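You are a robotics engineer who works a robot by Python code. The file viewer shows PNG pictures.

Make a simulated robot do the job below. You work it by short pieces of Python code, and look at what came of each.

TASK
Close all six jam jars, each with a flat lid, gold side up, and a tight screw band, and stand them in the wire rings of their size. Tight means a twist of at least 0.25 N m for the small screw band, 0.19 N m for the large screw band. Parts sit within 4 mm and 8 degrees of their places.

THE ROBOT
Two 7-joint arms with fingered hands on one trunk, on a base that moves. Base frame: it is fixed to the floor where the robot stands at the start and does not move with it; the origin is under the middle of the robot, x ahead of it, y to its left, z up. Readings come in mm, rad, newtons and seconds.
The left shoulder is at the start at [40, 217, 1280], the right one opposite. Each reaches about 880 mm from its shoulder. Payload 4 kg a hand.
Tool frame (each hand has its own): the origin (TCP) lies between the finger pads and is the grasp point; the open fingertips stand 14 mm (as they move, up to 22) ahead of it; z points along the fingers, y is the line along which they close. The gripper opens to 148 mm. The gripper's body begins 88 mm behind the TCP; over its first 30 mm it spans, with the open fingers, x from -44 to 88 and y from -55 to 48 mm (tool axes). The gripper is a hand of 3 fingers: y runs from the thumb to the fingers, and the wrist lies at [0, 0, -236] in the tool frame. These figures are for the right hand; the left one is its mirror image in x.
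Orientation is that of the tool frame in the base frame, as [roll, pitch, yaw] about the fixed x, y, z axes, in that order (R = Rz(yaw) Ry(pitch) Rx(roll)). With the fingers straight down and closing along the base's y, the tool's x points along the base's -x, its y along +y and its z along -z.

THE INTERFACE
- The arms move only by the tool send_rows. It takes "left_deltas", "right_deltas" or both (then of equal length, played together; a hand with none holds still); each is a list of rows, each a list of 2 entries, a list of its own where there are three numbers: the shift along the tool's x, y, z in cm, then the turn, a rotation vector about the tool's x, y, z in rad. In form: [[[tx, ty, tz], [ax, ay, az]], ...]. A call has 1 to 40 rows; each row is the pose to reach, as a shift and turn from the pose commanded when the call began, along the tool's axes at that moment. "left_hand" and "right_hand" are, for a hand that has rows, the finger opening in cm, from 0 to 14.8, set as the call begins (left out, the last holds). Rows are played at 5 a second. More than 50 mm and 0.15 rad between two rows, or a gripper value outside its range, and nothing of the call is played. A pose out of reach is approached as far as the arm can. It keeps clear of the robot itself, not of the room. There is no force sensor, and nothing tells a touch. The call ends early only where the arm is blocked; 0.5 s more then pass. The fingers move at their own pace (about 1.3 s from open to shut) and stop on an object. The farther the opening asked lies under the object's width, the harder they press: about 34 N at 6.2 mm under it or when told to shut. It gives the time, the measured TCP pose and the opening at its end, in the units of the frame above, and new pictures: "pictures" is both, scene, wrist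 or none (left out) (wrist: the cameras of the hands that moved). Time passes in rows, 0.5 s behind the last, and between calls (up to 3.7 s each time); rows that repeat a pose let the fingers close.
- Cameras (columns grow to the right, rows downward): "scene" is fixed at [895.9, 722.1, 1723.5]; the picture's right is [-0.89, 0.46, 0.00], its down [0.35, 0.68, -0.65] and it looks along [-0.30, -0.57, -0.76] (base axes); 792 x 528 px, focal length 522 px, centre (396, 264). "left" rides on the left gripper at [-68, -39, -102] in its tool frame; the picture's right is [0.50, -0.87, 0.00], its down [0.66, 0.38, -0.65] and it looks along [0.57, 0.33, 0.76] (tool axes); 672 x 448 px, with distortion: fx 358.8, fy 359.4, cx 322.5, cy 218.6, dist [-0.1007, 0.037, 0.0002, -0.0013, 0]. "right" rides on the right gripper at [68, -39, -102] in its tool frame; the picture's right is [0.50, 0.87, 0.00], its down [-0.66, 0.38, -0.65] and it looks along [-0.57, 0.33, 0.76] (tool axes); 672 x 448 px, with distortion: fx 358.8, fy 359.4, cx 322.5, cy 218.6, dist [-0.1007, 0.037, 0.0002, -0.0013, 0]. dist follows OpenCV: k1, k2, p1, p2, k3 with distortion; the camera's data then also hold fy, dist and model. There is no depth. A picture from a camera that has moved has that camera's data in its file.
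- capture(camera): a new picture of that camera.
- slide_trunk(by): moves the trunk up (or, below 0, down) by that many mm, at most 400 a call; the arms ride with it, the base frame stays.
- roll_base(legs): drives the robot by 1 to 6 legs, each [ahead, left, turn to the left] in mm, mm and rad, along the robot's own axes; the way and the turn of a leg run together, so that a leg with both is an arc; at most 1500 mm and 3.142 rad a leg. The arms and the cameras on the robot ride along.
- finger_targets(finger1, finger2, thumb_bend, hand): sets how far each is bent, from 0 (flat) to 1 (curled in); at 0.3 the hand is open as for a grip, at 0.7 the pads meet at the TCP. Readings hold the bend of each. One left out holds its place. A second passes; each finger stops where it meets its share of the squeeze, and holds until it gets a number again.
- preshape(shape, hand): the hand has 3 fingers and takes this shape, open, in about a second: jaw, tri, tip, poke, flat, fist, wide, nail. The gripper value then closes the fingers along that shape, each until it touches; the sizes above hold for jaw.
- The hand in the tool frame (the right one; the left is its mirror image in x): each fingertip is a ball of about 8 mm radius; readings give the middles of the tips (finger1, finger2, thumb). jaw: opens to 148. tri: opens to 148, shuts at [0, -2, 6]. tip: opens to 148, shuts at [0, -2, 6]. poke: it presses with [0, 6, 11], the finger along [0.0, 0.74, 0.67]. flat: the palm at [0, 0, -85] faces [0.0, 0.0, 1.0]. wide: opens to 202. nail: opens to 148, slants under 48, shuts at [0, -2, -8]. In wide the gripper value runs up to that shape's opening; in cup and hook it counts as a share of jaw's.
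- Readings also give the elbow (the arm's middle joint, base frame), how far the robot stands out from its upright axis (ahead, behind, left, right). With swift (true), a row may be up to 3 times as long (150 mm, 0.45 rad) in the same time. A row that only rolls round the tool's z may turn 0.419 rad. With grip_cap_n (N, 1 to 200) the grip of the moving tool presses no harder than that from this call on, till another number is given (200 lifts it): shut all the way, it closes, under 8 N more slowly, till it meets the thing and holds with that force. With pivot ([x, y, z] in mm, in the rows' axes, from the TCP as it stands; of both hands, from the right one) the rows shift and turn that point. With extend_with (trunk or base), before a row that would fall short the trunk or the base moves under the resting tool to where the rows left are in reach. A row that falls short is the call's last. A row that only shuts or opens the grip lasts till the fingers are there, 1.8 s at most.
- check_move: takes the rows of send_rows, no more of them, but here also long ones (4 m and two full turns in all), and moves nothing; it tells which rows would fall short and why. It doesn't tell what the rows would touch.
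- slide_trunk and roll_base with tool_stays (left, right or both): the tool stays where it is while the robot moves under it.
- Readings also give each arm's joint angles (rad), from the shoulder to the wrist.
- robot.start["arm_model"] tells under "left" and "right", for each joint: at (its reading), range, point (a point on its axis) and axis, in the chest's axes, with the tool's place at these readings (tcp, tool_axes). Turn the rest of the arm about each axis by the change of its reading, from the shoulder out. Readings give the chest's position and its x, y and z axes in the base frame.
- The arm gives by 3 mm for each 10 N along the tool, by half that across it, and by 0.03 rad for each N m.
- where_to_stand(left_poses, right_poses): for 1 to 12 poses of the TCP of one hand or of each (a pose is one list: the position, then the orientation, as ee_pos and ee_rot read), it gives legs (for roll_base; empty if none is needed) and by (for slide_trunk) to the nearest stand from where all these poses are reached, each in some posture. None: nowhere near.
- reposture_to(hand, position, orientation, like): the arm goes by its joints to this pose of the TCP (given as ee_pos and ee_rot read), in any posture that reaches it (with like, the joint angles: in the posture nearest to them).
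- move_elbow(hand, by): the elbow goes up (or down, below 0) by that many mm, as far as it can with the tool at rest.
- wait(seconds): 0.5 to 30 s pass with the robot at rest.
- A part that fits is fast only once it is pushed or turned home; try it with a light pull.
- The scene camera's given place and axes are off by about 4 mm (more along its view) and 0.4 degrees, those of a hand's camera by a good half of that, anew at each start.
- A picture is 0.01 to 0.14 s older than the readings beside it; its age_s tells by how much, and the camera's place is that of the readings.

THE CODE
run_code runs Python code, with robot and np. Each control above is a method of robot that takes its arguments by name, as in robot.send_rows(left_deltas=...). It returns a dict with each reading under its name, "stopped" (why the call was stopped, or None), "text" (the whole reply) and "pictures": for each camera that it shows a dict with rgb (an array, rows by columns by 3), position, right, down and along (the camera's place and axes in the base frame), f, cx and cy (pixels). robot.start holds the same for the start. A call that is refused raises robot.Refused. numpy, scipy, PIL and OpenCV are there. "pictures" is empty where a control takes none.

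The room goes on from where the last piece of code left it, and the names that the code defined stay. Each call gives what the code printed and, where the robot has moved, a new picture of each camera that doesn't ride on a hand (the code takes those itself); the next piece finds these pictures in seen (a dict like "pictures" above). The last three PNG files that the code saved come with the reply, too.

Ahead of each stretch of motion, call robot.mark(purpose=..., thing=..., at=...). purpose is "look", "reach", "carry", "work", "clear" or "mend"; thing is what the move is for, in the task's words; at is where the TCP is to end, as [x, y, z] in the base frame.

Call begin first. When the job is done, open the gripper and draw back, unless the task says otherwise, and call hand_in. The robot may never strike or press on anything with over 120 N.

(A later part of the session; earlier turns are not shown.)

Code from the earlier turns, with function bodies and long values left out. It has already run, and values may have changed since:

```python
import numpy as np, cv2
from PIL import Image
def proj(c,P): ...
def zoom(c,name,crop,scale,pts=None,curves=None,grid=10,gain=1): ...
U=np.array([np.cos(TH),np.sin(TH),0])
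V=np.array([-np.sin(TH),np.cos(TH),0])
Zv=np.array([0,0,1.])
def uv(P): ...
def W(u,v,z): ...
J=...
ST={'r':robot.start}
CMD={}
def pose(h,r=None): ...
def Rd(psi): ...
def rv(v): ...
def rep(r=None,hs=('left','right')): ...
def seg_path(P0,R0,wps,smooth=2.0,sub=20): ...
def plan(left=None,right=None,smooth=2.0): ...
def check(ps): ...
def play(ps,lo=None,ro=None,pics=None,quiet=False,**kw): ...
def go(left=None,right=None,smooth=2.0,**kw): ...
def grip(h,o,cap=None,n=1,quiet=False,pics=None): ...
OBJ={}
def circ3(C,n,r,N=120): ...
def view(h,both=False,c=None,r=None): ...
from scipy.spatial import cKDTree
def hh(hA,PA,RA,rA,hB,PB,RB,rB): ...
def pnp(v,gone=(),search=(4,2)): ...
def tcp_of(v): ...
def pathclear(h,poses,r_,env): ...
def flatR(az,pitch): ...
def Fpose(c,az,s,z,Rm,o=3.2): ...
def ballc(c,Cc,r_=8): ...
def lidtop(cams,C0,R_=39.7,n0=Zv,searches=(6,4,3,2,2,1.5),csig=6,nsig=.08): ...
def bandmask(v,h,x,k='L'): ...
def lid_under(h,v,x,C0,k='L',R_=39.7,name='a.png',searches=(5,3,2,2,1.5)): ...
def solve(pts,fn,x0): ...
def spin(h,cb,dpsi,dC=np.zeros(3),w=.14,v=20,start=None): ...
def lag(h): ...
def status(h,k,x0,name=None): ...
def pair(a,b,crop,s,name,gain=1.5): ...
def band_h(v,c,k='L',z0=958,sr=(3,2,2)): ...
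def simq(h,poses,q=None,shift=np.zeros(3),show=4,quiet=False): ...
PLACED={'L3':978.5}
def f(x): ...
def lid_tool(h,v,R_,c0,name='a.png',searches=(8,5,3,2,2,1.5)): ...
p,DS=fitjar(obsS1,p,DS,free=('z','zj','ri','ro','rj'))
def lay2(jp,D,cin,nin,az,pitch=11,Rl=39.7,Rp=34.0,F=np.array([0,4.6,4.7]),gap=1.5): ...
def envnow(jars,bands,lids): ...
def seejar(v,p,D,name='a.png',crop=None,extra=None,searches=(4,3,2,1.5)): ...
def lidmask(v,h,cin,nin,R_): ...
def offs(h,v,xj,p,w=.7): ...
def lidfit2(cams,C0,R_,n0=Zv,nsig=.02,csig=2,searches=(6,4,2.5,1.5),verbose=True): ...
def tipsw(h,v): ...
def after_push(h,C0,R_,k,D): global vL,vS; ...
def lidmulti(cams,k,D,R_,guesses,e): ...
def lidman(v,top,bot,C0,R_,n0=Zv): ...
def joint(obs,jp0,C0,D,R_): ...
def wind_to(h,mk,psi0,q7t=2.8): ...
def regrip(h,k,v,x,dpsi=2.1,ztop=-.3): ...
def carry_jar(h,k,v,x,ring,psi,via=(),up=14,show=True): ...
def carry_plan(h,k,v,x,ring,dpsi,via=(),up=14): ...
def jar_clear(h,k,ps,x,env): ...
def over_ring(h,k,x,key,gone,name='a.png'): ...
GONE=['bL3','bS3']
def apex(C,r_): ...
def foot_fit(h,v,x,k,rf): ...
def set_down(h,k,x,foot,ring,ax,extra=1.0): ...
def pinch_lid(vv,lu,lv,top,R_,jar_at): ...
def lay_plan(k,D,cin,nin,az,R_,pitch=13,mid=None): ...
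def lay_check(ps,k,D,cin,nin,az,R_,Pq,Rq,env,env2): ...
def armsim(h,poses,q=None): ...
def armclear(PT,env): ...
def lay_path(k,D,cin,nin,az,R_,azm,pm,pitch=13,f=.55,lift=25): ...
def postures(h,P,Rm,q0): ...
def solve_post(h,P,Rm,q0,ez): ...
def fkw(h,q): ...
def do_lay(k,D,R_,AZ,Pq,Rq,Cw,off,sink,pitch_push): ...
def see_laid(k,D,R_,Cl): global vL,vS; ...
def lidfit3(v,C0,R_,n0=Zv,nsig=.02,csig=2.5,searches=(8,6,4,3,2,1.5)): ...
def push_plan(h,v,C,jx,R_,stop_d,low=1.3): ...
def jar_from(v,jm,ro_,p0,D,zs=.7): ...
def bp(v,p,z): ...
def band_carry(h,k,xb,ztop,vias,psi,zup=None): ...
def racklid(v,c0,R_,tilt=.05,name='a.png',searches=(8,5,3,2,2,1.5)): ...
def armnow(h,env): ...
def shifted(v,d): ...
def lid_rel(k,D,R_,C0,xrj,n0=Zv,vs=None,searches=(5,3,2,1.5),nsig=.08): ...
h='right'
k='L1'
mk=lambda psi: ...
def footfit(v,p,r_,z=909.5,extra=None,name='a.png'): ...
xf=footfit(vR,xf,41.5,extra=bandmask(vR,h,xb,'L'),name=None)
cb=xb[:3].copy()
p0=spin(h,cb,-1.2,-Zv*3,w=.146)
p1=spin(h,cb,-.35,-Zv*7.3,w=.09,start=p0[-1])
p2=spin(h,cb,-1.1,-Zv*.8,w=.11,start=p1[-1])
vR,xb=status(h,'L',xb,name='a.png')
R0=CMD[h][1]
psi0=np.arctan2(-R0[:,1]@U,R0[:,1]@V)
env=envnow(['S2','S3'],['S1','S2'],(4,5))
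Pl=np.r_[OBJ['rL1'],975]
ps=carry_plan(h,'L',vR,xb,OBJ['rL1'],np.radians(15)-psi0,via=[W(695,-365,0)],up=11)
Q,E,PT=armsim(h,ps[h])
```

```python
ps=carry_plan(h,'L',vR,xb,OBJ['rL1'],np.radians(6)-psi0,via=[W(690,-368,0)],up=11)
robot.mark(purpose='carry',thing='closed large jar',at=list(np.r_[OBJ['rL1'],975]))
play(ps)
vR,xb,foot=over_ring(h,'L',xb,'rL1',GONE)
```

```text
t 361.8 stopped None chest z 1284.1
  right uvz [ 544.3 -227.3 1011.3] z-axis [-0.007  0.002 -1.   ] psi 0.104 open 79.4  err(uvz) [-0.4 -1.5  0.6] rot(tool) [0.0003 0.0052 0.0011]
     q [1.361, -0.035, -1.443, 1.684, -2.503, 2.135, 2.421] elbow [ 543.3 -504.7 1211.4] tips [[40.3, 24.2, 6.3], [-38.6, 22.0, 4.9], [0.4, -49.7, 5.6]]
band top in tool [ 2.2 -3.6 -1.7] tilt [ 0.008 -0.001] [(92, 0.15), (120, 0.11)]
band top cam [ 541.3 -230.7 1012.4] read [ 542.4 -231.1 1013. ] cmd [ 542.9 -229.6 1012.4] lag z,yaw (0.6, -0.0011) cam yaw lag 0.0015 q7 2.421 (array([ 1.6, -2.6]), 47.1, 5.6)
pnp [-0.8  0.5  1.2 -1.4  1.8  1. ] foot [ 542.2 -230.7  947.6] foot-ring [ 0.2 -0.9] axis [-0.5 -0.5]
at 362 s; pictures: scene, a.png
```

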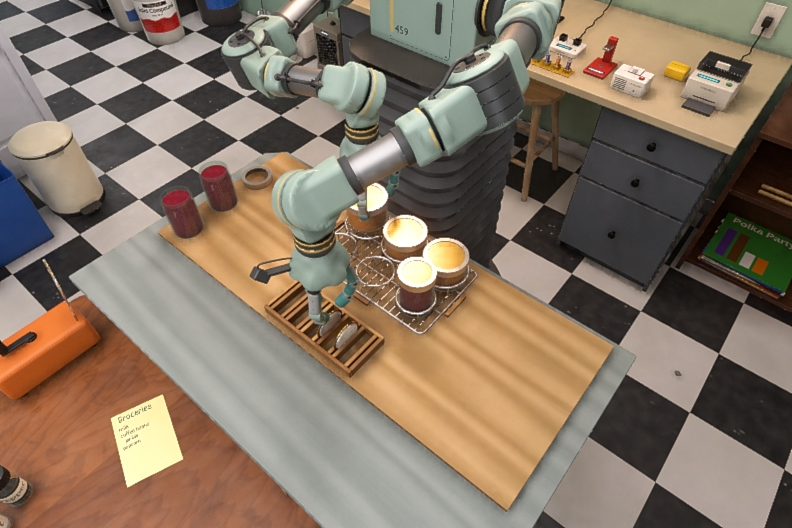

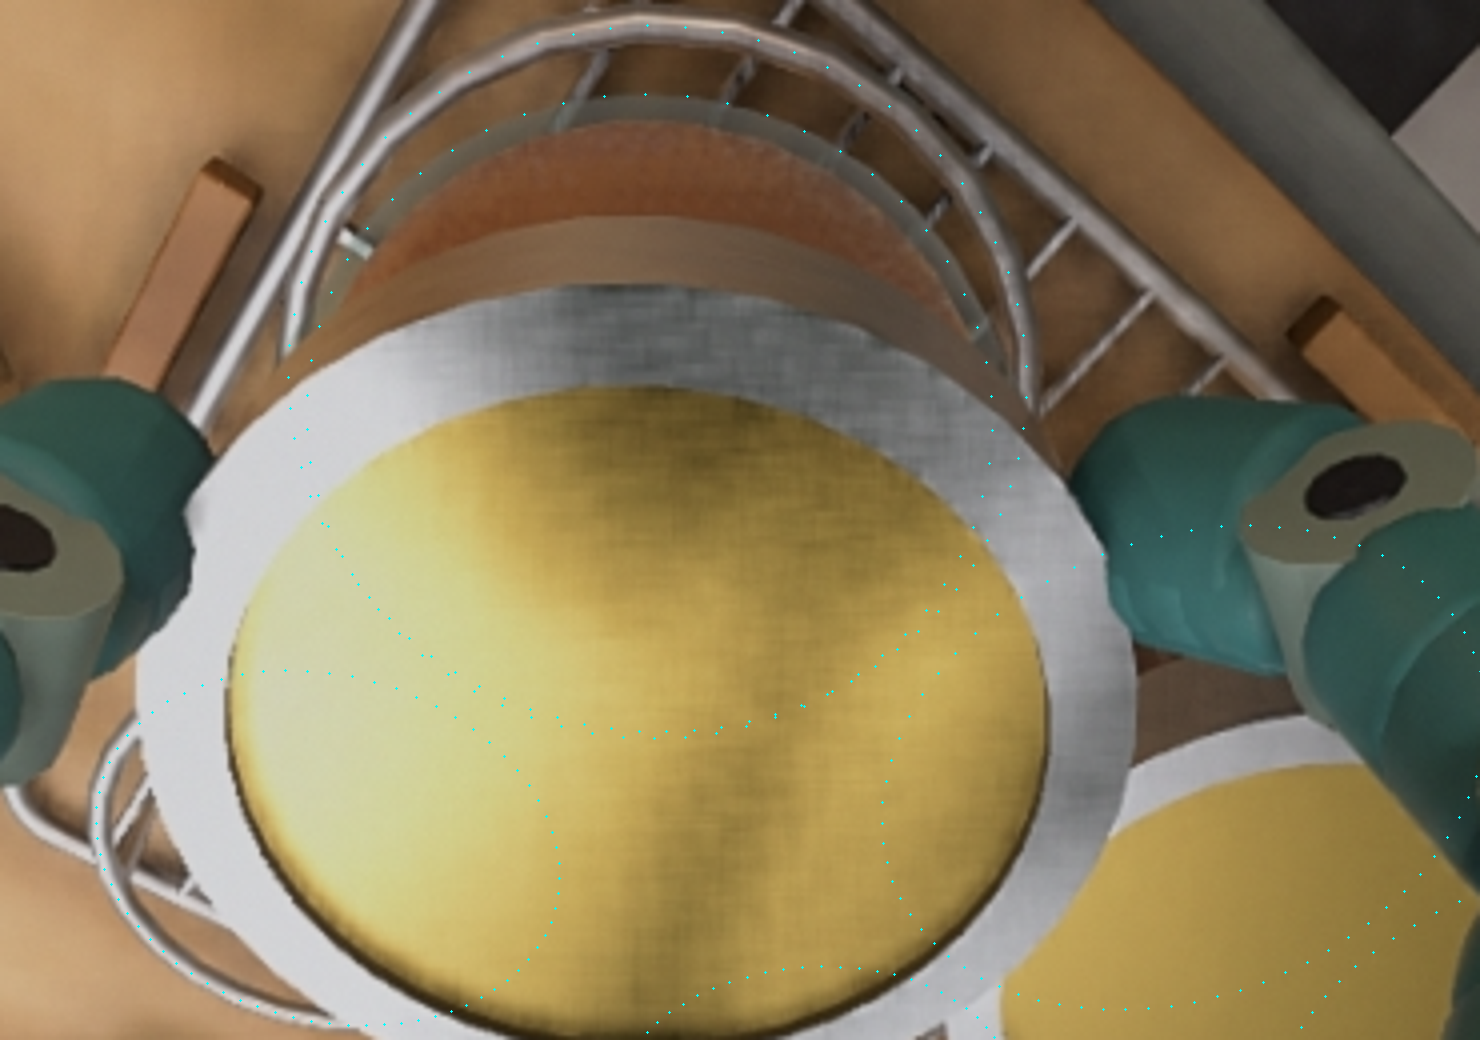

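```python
P_,R_=tcp_of(vR); ax=R_@rv([xb[3],xb[4],0])[:,2]
set_down(h,'L',xb,foot+Zv*.6,OBJ['rL1'],ax)
vR,xb,foot=over_ring(h,'L',xb,'rL1',GONE)
vL=view('left','teal'); vv,e=pnp(vL,gone=GONE); print(np.round(e,1))
c_,t_=racklid(vv,W(779.5,-110.3,941.3),30.6,name='b.png')
```

```text
band top in tool [ 2.3 -3.5 -1.9] tilt [0.012 0.004] [(98, 0.16), (120, 0.12)]
band top cam [ 543.6 -230.5  978. ] read [ 543.3 -230.6  978.9] cmd [ 542.2 -229.   976.9] lag z,yaw (2.0, -0.0001) cam yaw lag -0.0010 q7 2.438 (array([ 2. , -2.6]), 47.1, 5.7)
pnp [ 0.5 -0.2 -0.4 -0.5  1.9 -0.6] foot [ 542.9 -230.1  913.9] foot-ring [ 0.9 -0.3] axis [ 0. -0.]
[ 0.8  0.2  0.3 -0.6  0.5 -0.9]
centre [ 779.9 -110.5  941.5] normal [ -5.9 -99.8   2. ] at pinch [ 779.9 -110.1  962.1] 64
at 364 s; pictures: scene, a.png, b.png
```

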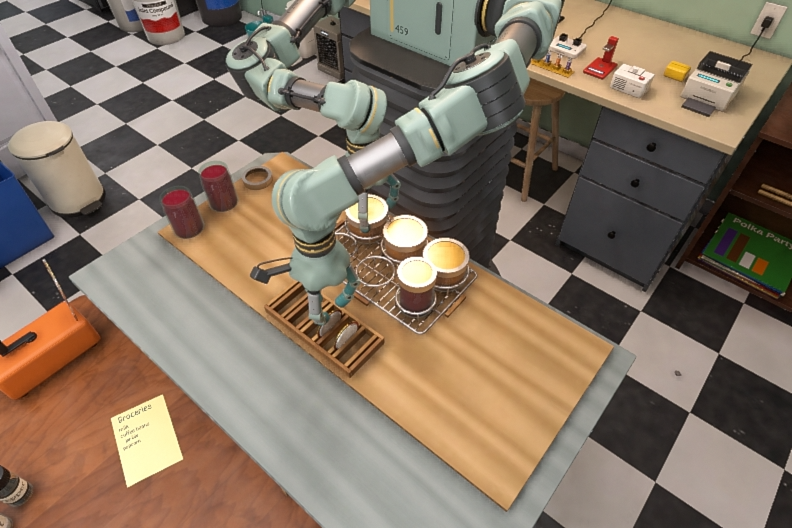

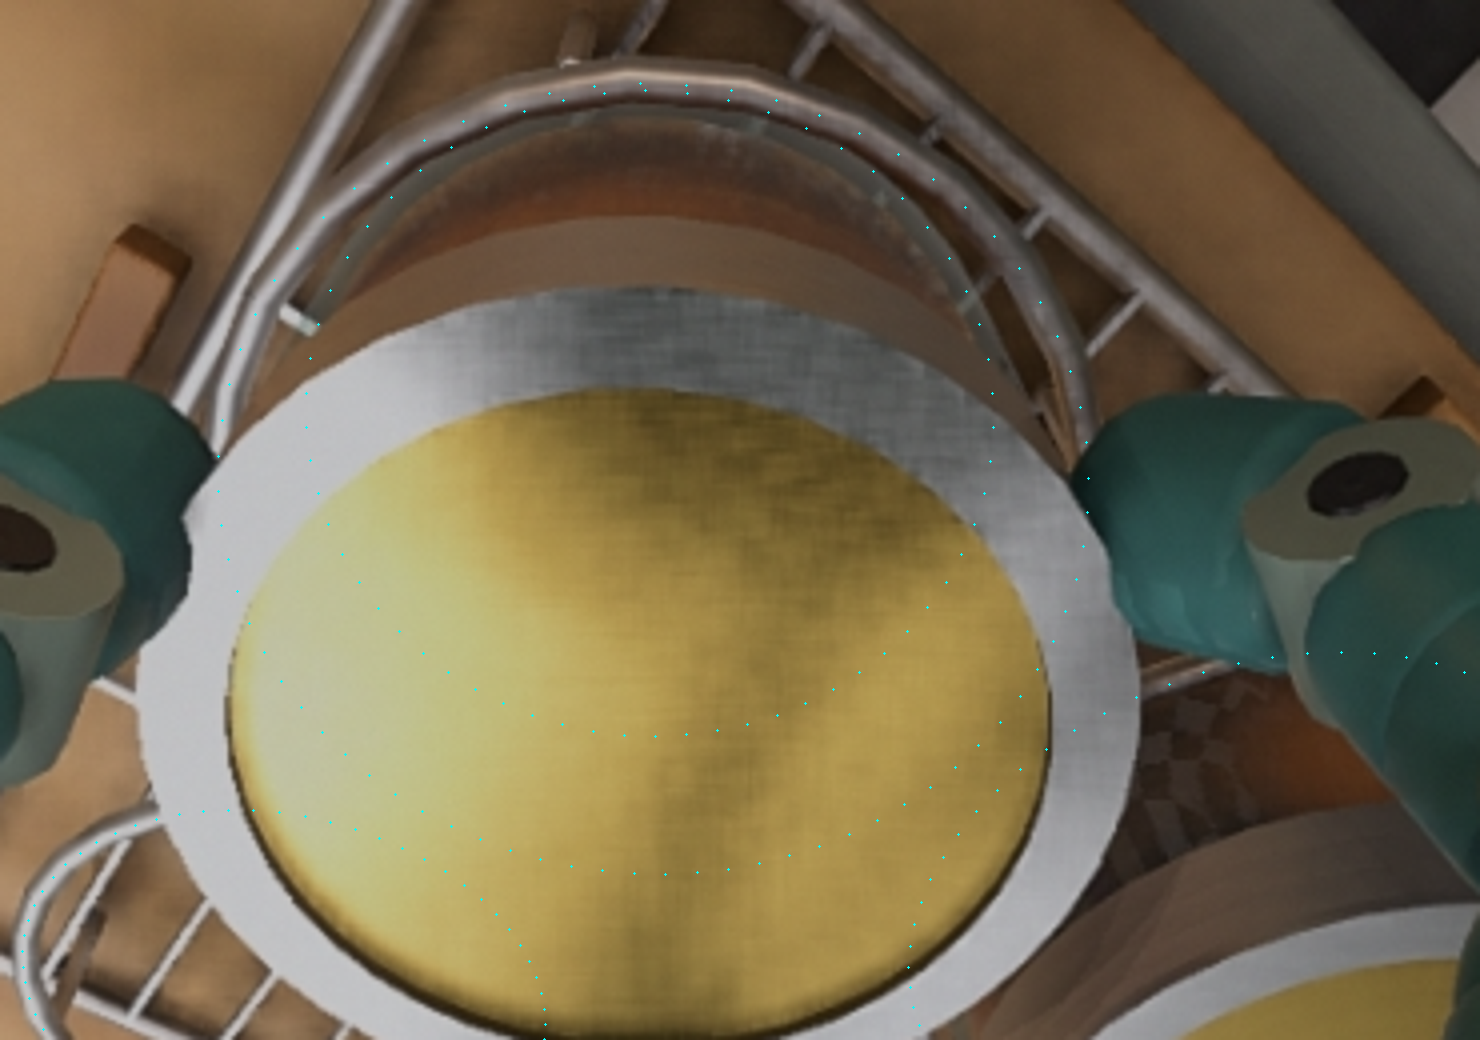

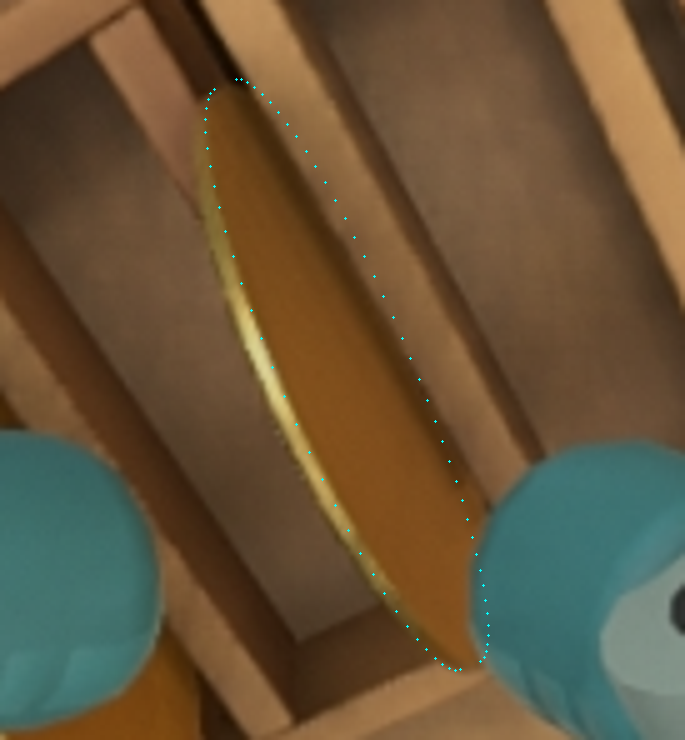

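```python
J['L1']=foot[:2].copy(); PLACED['L1']=978.3
P0,R0=CMD[h]
robot.mark(purpose='clear',thing='closed large jar',at=list(W(555,-615,1075)))
play({h:[(P0+Zv*1.2,R0)]},quiet=True); P1=CMD[h][0]
offL=CMD['left'][0]-(tcp_of(vv)[0]*.6+pose('left')[0]*.4); Pp=W(779.6,-110.0+3.8,972-6.5)+offL; print(uv(offL))
wr=[('hold',1.5),(P1+Zv*45,None,12,.1),(W(545,-300,1060),None,26,.1),(W(555,-615,1075),Rd(.52),30,.1)]
ps=plan(right=wr,smooth=2.0); n=len(ps['right'])
pl=seg_path(*CMD['left'],[(np.r_[Pp[:2],Pp[2]+30],Rd(0),6,.1),(Pp,Rd(0),8,.1)],1.5)
ps['left']=[CMD['left']]*(n-len(pl))+pl
check(ps); env=envnow(['S2','S3'],['S1','S2'],(4,5)); print(pathclear('right',ps['right'][6:],60,env))
play(ps,ro=102)
print('at pinch',uv(pose('left')[0]),'wanted',uv(Pp-offL))
```

```text
[-1.9  0.6 -1. ]
21 rows; every row is in reach
left fingertips at the last pose, as now bent (base frame): [[772.0, 224.0, 960.0], [737.0, 209.0, 960.0], [767.0, 186.0, 960.0]]
right fingertips at the last pose, as now bent (base frame): [[708.0, -369.0, 1068.0], [758.0, -307.0, 1069.0], [792.0, -381.0, 1068.0]]
(39.6, 0, 17, [501.0, -222.0, 978.0])
t 370.5 stopped None chest z 1283.8
  right uvz [ 554.9 -616.5 1074.6] z-axis [ 0.     0.005 -1.   ] psi 0.522 open 100.1  err(uvz) [-0.1 -1.5 -0.4] rot(tool) [-0.0046 -0.003  -0.0016]
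     q [1.557, 1.045, -1.45, 2.142, -2.206, 2.042, 1.464] elbow [ 396.7 -847.5 1286.5] tips [[50.6, 29.2, 5.7], [-51.1, 29.0, 5.7], [-0.3, -59.0, 6.5]]
  left uvz [ 779.1 -108.6  965.4] z-axis [-0.004  0.002 -1.   ] psi 0.002 open 26.0  err(uvz) [ 1.4 -3.   0.9] rot(tool) [-0.0016  0.004  -0.0016]
     q [1.672, 0.377, -2.161, 1.002, -1.564, 1.384, -1.449] elbow [ 534.3   -3.  1301.1] tips [[-18.2, 10.9, 6.1], [18.7, 10.7, 5.9], [0.4, -22.3, 6.0]]
at pinch [ 779.1 -108.6  965.4] wanted [ 779.6 -106.2  965.5]
at 371 s; pictures: scene
```

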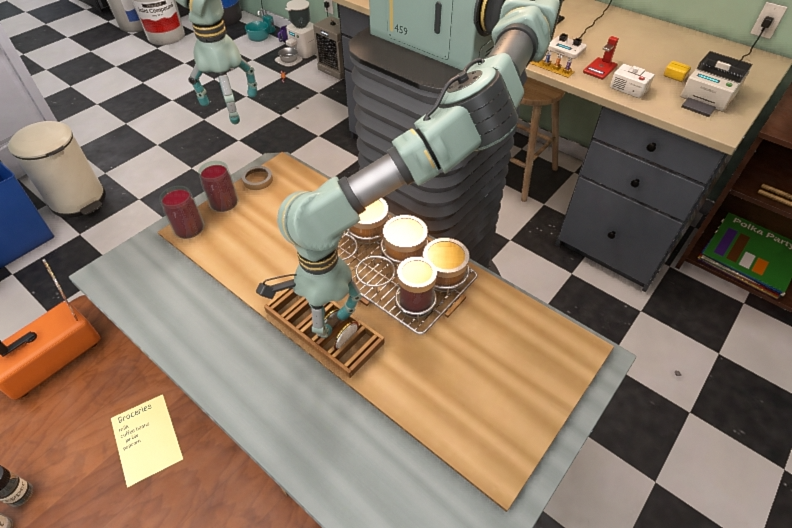

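```python
vL=view('left','teal'); vv,e=pnp(vL,gone=GONE); print(np.round(e,1),uv(tcp_of(vv)[0]))
c_,n_=lid_tool('left',vL,30.6,np.array([0,-3.,24]))
vR=view('right','teal'); Image.fromarray(vR['rgb']).resize((1344,896),Image.BICUBIC).save('b.png')
```

```text
[0.4 0.8 0.3 0.9 0.5 1.2] [ 779.8 -108.   965.8]
lid in tool [-0.6 -3.1 23.7] [ 0.011 -0.998 -0.055] 87 0.13
at 371 s; pictures: a.png, b.png
```

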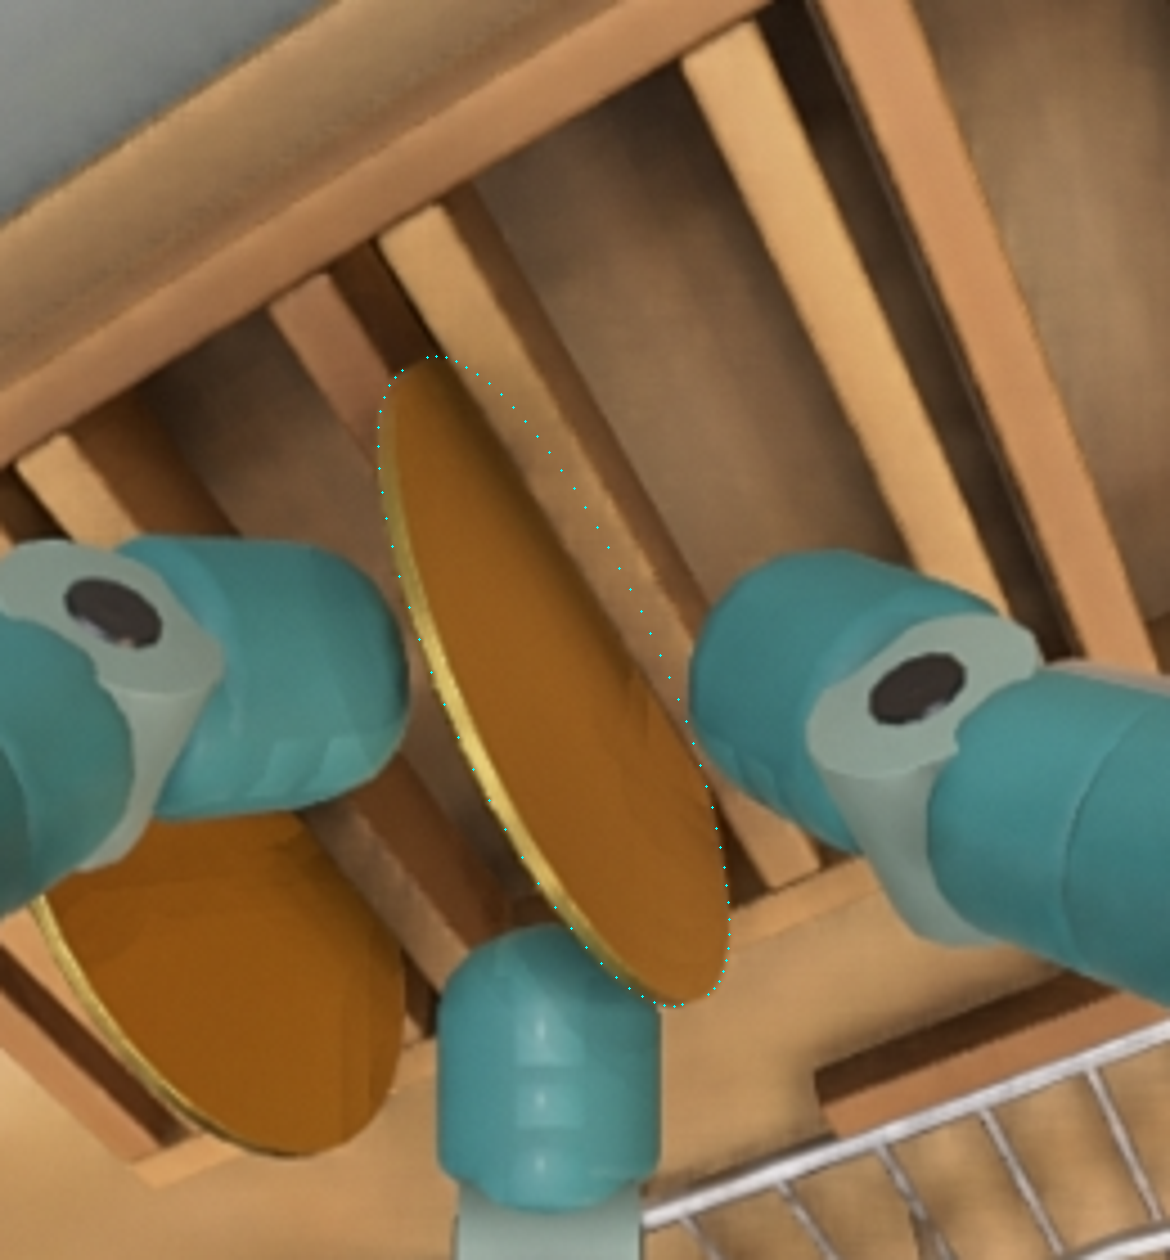

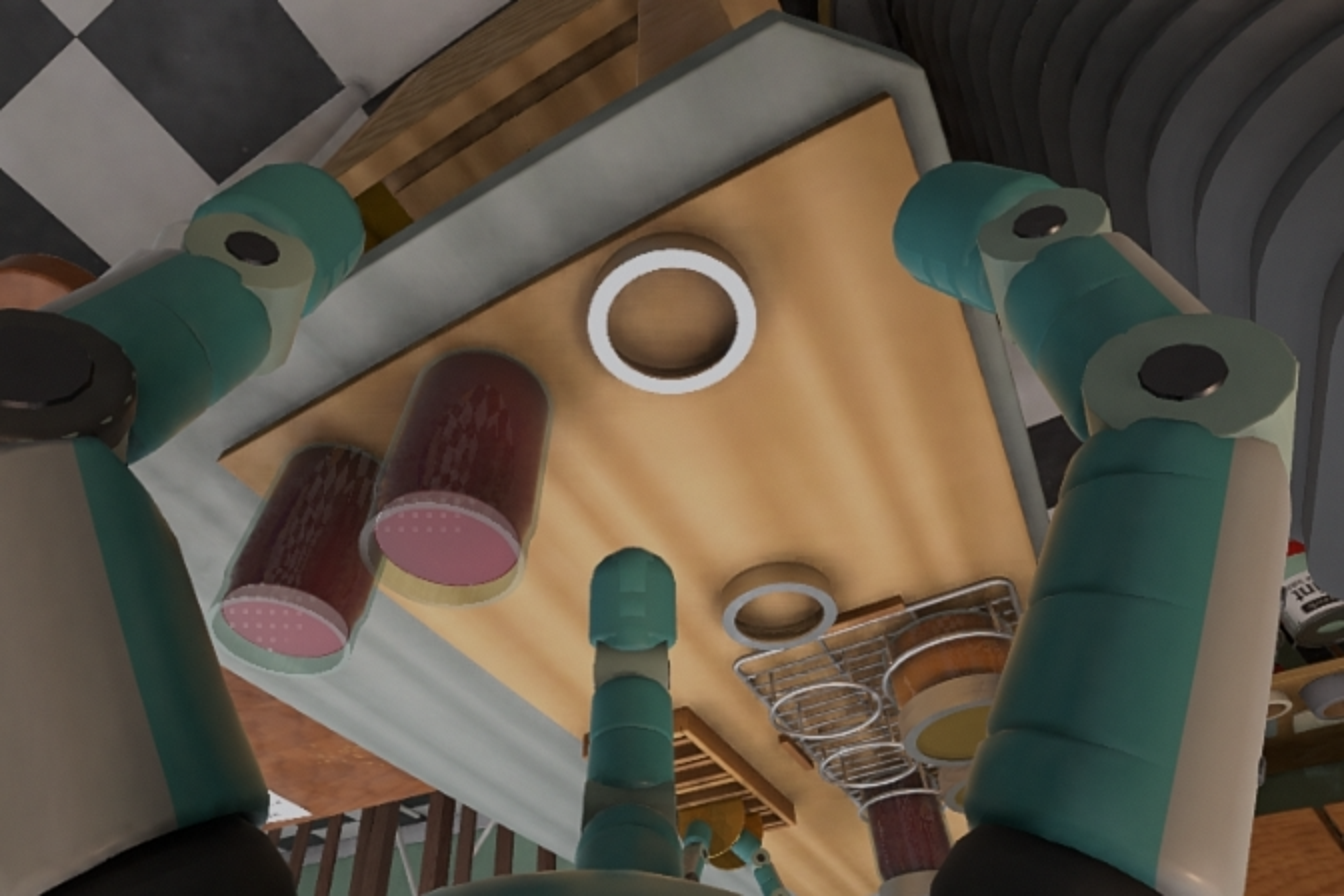

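```python
vR,e=pnp(vR,gone=GONE); print(np.round(e,1))
xr2=seejar(vR,J['S2'],DS,name='b.png',searches=(6,4,3,2,1.5)); xr3=seejar(vR,J['S3'],DS,name='c.png',searches=(6,4,3,2,1.5))
R_=30.6;k='S2';D=DS
robot.mark(purpose='reach',thing='small flat lid',at=list(Pp))
grip('left',0,15,n=1,quiet=True); print(ST['r']['left_fingertips'])
robot.mark(purpose='carry',thing='small flat lid',at=list(np.r_[J[k],1008]))
P0=CMD['left'][0]; go(left=[(P0+Zv*22,None,8,.1),(P0+Zv*(2*R_+20),None,18,.1)],smooth=1.5,quiet=True)
vL=view('left','teal'); cin,nin=lid_tool('left',vL,R_,np.array([-.6,-4,R_-7]))
env=envnow(['S2','S3'],['S1','S2'],(5,)); env2=envnow(['S3'],['S1','S2'],(5,))
for az,azm,pm,pitch in ((-74,-78,45,15),(-80,-82,45,15),(-86,-86,45,15),(-92,-92,45,15)):
    ps,Pq,Rq,Cw=lay_path(k,D,cin,nin,az,R_,azm,pm,pitch)
    ext=[(Pq,Rq),(Fpose(J[k],az,38,D['z']-3,flatR(az,16)),flatR(az,16))]
    check({'left':ps['left']+ext})
    Q,E,PT=armsim('left',ps['left']+ext)
    print(az,'q',Q[-1].round(2),'elbow',uv(PT[-1][0]),'arm hover',armclear(PT[:-2],env),'arm',armclear(PT,env),pathclear('left',ps['left']+ext,10,env2),hh('left',*ext[-1],20,'right',*CMD['right'],60))
```

```text
[-0.2 -1.4 -0.2  0.1  1.9 -0.3]
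jar [ 681.7 -542.3 1005. ] shift [ 0.7 -0.8  0.3] [117, 101]
jar [ 781.8 -534.9 1004.8] shift [-0.2 -0.4  0.1] [44, 24]
[[-6.0, 5.4, 3.8], [6.3, 4.5, 4.6], [0.3, -9.3, 6.0]]
lid in tool [-6.3 -4.2 22.8] [ 0.014 -0.999  0.036] 84 0.14
22 rows; every row is in reach
left fingertips at the last pose, as now bent (base frame): [[820.0, -198.0, 1004.0], [811.0, -206.0, 1003.0], [819.0, -207.0, 1016.0]]
-74 q [ 1.13  0.33 -1.61  1.58 -2.11  0.13  0.05] elbow [ 508.   -28.3 1132. ] arm hover 69.3 arm 43.7 (32.2, 20, 57, [575.0, -258.0, 978.0]) (89.7, 41, 29)
22 rows; every row is in reach
left fingertips at the last pose, as now bent (base frame): [[824.0, -197.0, 1004.0], [814.0, -203.0, 1003.0], [822.0, -205.0, 1016.0]]
-80 q [ 1.06  0.31 -1.45  1.47 -1.27  0.35 -1.01] elbow [ 499.6  -34.9 1112.1] arm hover 72.9 arm 45.1 (40.6, 20, 57, [580.0, -251.0, 978.0]) (95.5, 44, 29)
22 rows; every row is in reach
left fingertips at the last pose, as now bent (base frame): [[828.0, -195.0, 1004.0], [817.0, -201.0, 1003.0], [825.0, -203.0, 1016.0]]
-86 q [ 1.05  0.27 -1.38  1.35 -1.1   0.57 -1.34] elbow [ 501.2  -47.7 1109.4] arm hover 74.4 arm 50.9 (53.0, 21, 11, [755.0, -516.0, 995.0]) (99.8, 52, 35)
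22 rows; every row is in reach
left fingertips at the last pose, as now bent (base frame): [[832.0, -194.0, 1004.0], [821.0, -198.0, 1004.0], [828.0, -201.0, 1016.0]]
-92 q [ 1.08  0.22 -1.38  1.19 -0.99  0.77 -1.59] elbow [ 508.8  -65.  1117.3] arm hover 76.0 arm 60.9 (46.6, 21, 11, [755.0, -516.0, 995.0]) (102.6, 53, 35)
at 375 s; pictures: scene, b.png, c.png, a.png
```

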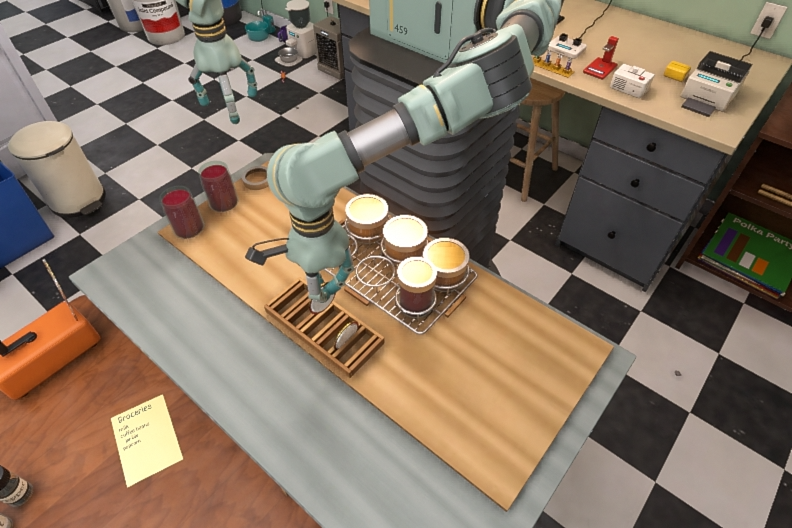

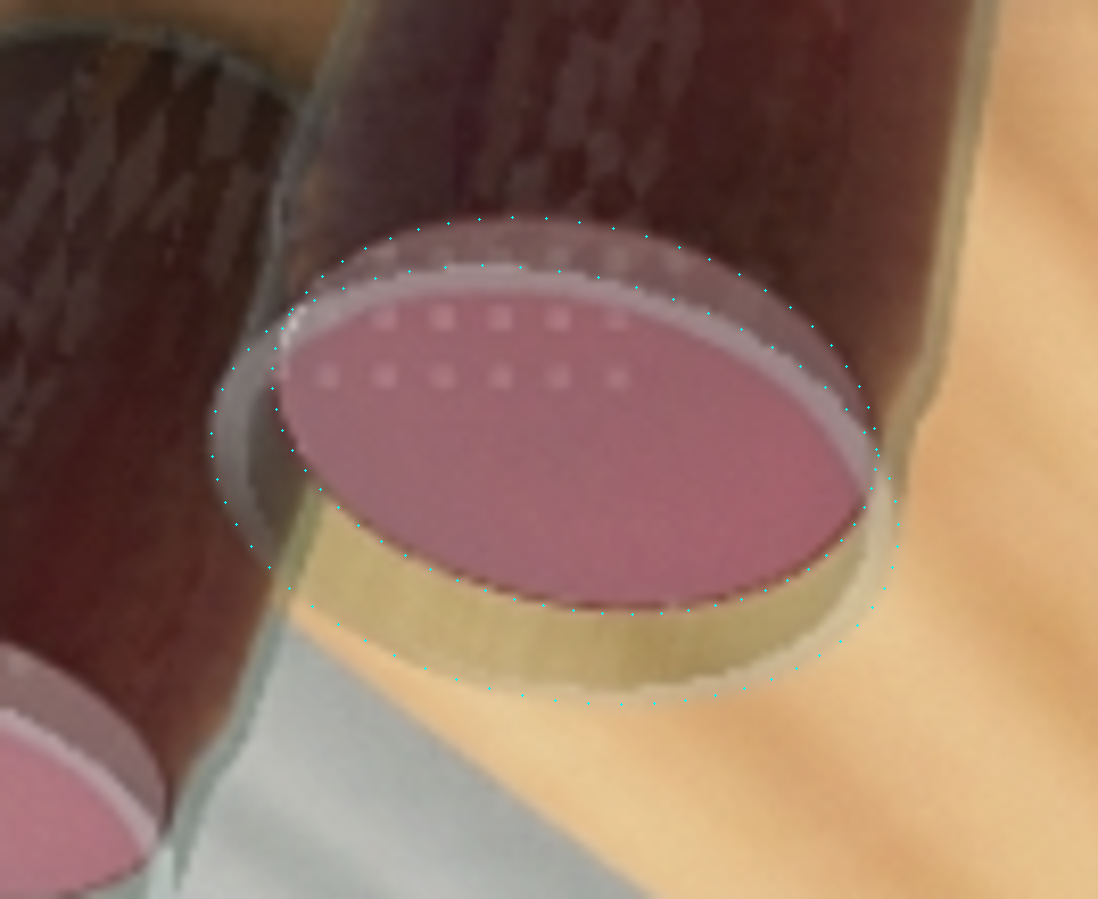

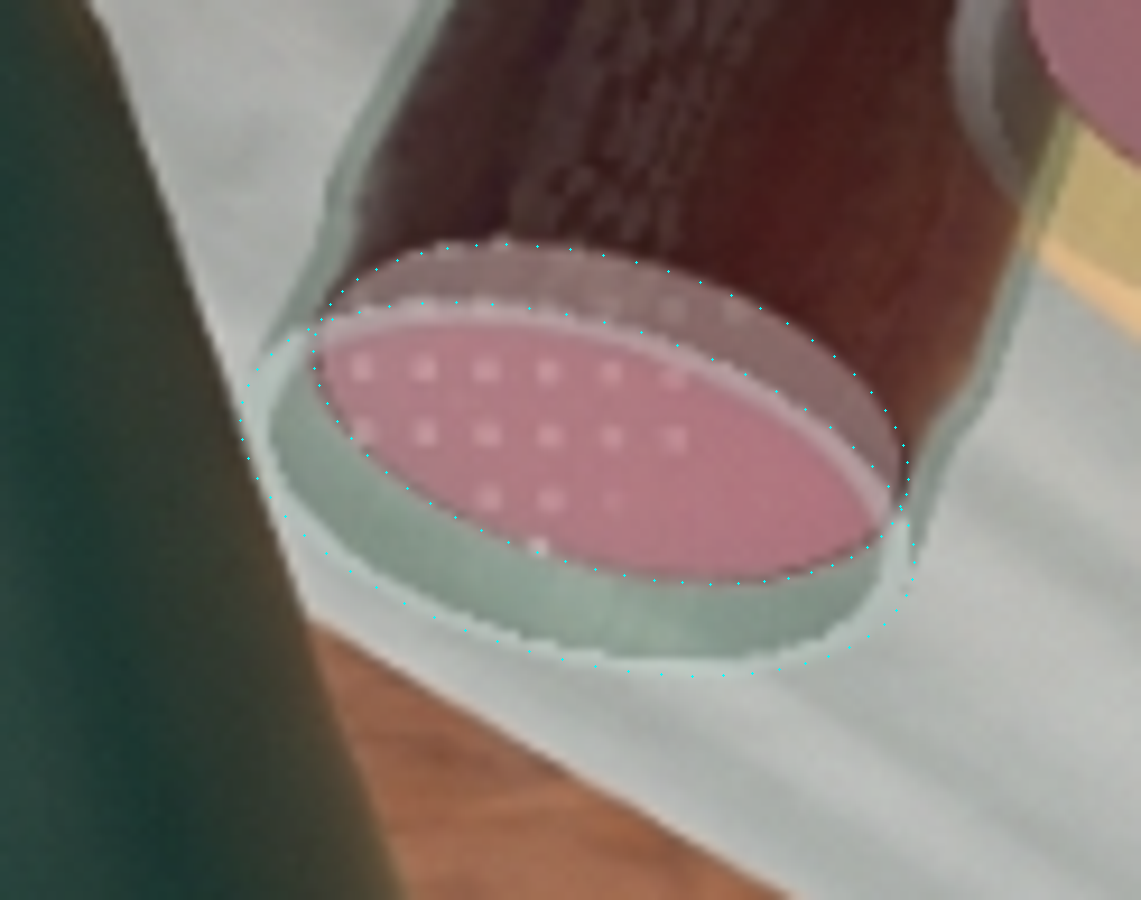

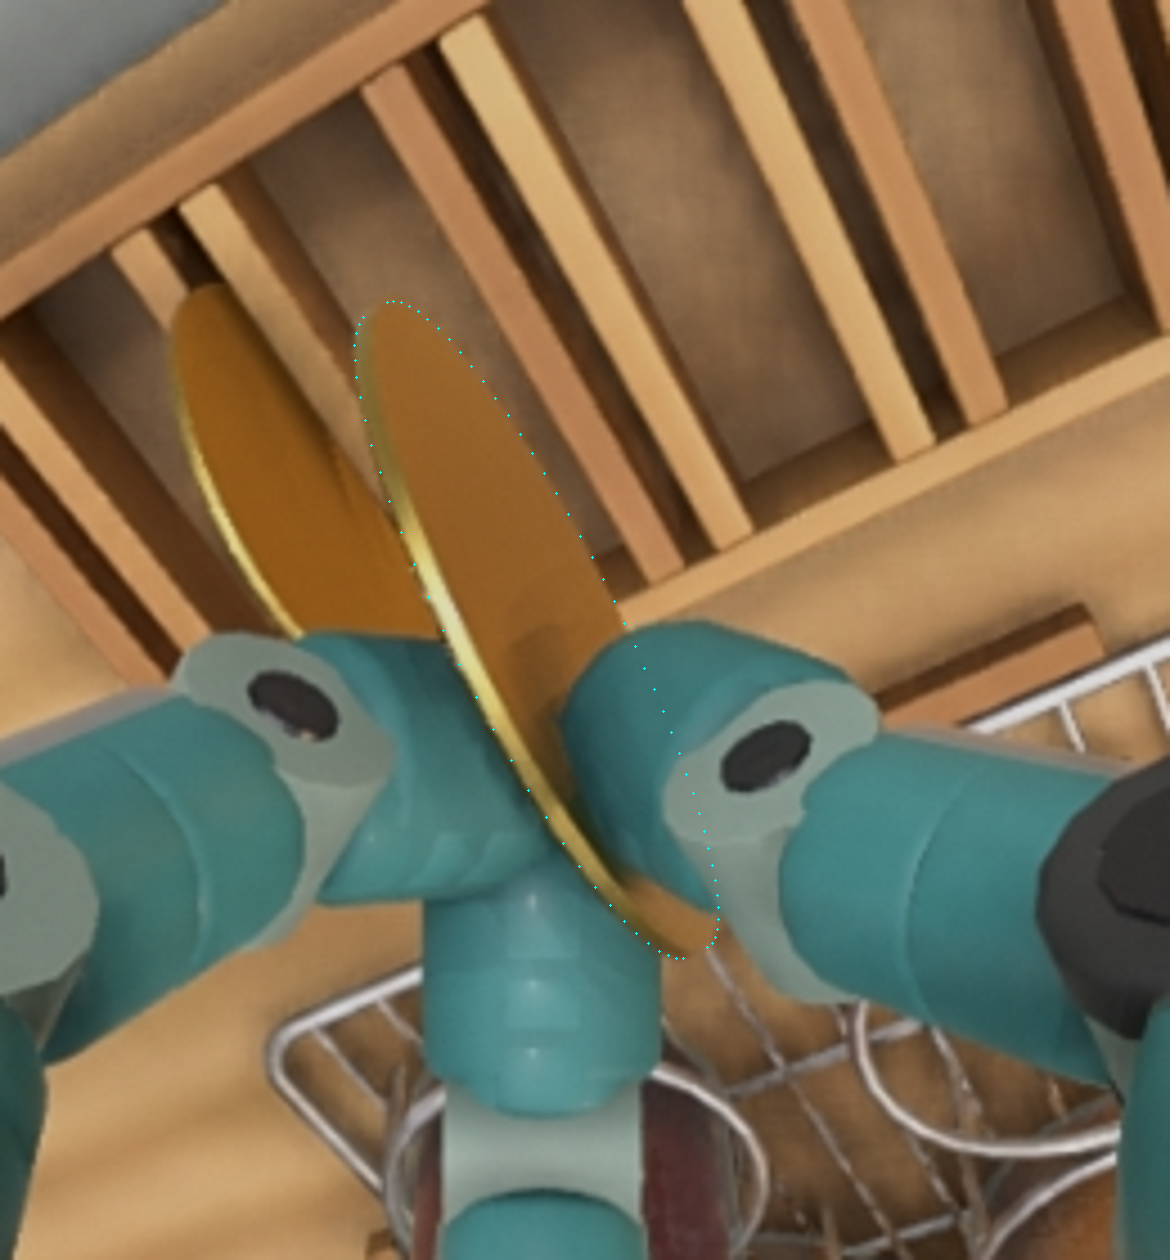

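```python
J['S2']=xr2[:2].copy(); J['S3']=xr3[:2].copy()
AZ=-86
ps,Pq,Rq,Cw=lay_path(k,D,cin,nin,AZ,R_,-86,45,14,lift=32)
t=cKDTree(envnow(['S2','S3'],['S1','S2'],(5,))); print([int(t.query(circ3(P+Rm@cin,Rm@nin,R_,40))[0].min()) for P,Rm in ps['left']])
play(ps); print('arm clearance',armnow('left',env))
vL=view('left','teal'); cin,nin=lid_tool('left',vL,R_,cin,name='b.png')
xj=seejar(vL,J[k],D,extra=lidmask(vL,'left',cin,nin,R_))
```

```text
[46, 60, 78, 80, 83, 87, 95, 110, 126, 128, 131, 115, 89, 65, 45, 35, 33, 29, 25, 22]
t 379.4 stopped None chest z 1285.1
  left uvz [ 672.8 -490.3 1039.8] z-axis [ 0.068 -0.975 -0.21 ] psi 0.133 open 3.9  err(uvz) [ 1.3 -1.5  0.2] rot(tool) [-0.0025 -0.      0.0009]
     q [1.038, 0.319, -1.337, 1.443, -1.084, 0.546, -1.311] elbow [ 496.2  -29.  1111.3] tips [[-5.9, 4.3, 5.3], [5.8, 4.0, 4.0], [-0.2, -10.5, 5.9]]
arm clearance 72.7
lid in tool [-6.7 -5.1 22.3] [ 0.002 -0.998  0.059] 98 0.24
jar [ 682.6 -541.6 1004.7] shift [ 0.9  0.7 -0. ] [30, 29]
at 379 s; pictures: scene, b.png, a.png
```

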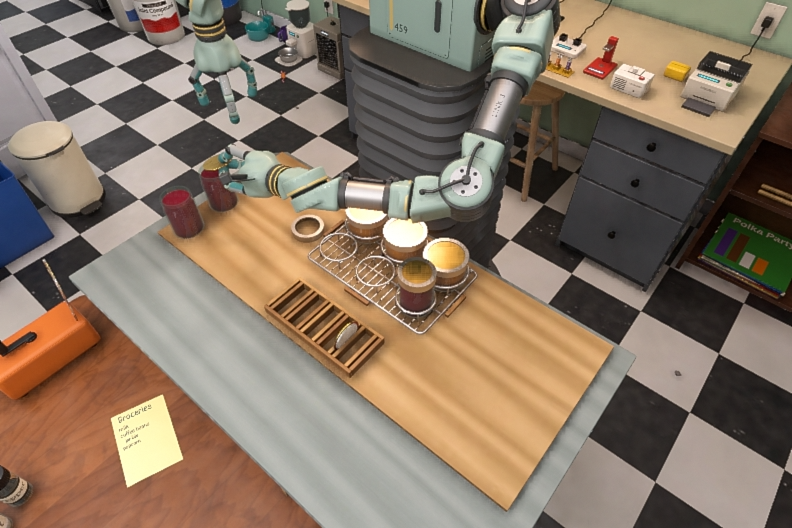

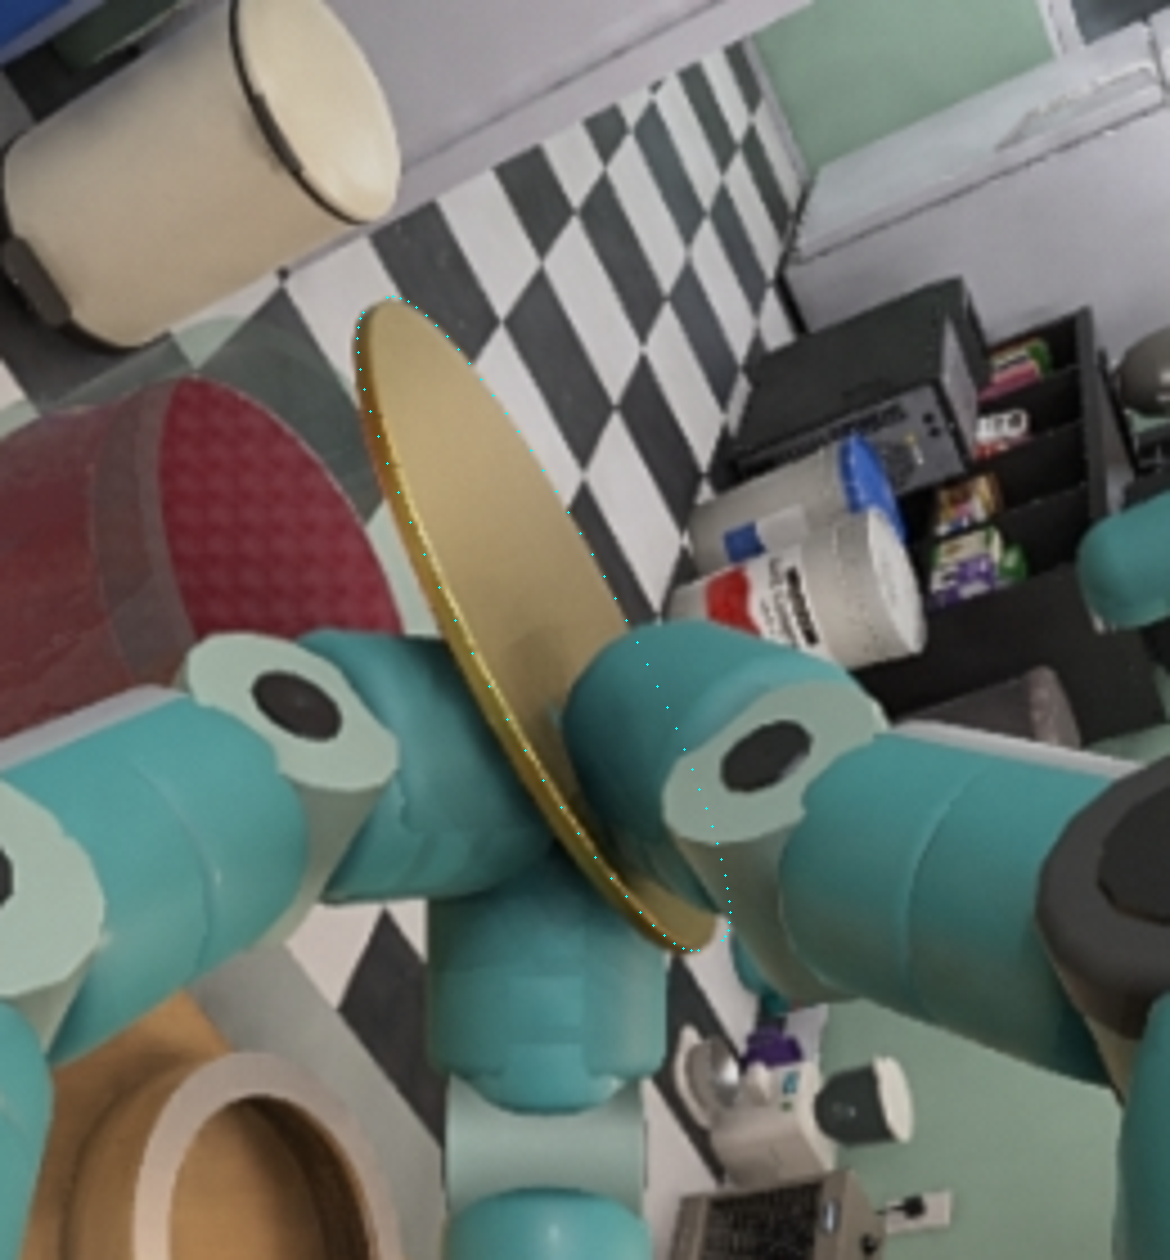

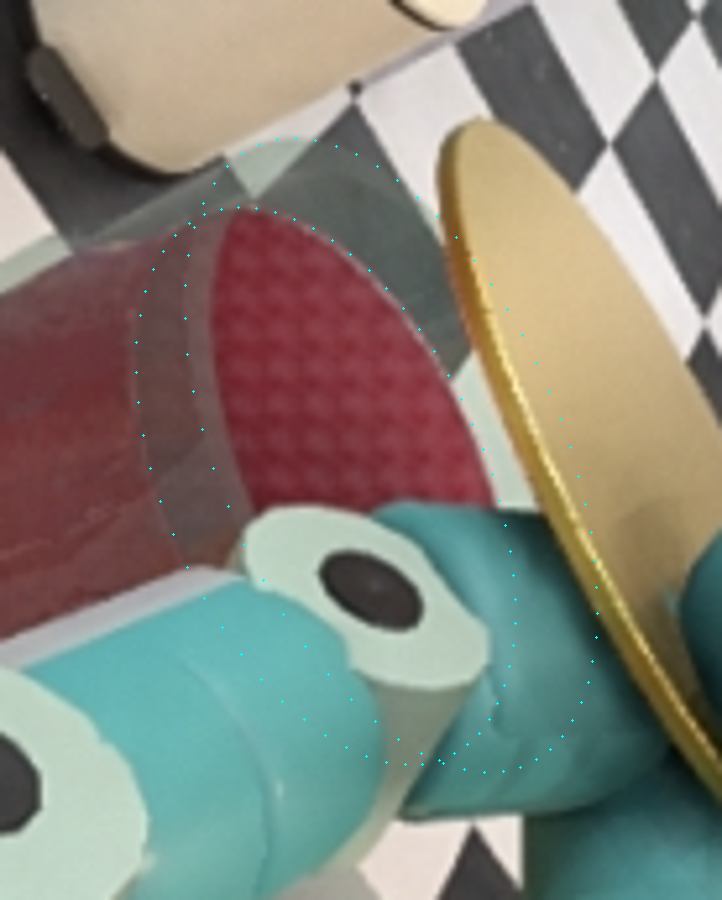

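```python
def vright():
    v=view('right','teal'); return pnp(v,gone=GONE)[0]
vRraw=view('right','teal'); xr=seejar(vRraw,J[k],D,name=None,searches=(4,3,2,1.5)); vR=vRraw
a=shifted(vL,np.r_[J[k]-xj[:2],-xj[2]]); b=shifted(vR,np.r_[J[k]-xr[:2],-xr[2]])
P_,Rm_=tcp_of(vL); P_=P_+np.r_[J[k]-xj[:2],-xj[2]]
C0=P_+Rm_@cin+Rm_@nin*.9; print('from left',uv(C0),uv(Rm_@nin*100))
C,n=lidtop([a,b],C0,R_,n0=Rm_@nin,searches=(4,3,2,1.5),nsig=.05)
print('in tool',np.round(Rm_.T@(C-n*.9-P_),1),np.round(Rm_.T@n,3))
for v,nm in ((a,'a.png'),(b,'b.png')):
    X=circ3(C,n,R_,60); q=proj(v,X); crop=(max(0,int(q[:,0].min())-22),max(0,int(q[:,1].min())-22),int(q[:,0].max())+22,int(q[:,1].max())+22)
    zoom(v,nm,crop,1000/max(crop[3]-crop[1],crop[2]-crop[0]),curves=[X],grid=0,gain=1.15)
```

```text
jar [ 682.8 -541.5 1005.9] shift [1.  0.8 1.1] [111, 107]
from left [ 680.6 -514.5 1040.5] [  2.9 -26.6  96.4]
lid top [ 680.  -516.7 1038.2] normal [  0.8 -23.1] tilt 13.4 [(77, 0.16), (92, 0.18)]
in tool [-6.1 -3.3 24.9] [ 0.021 -1.     0.021]
at 379 s; pictures: a.png, b.png
```

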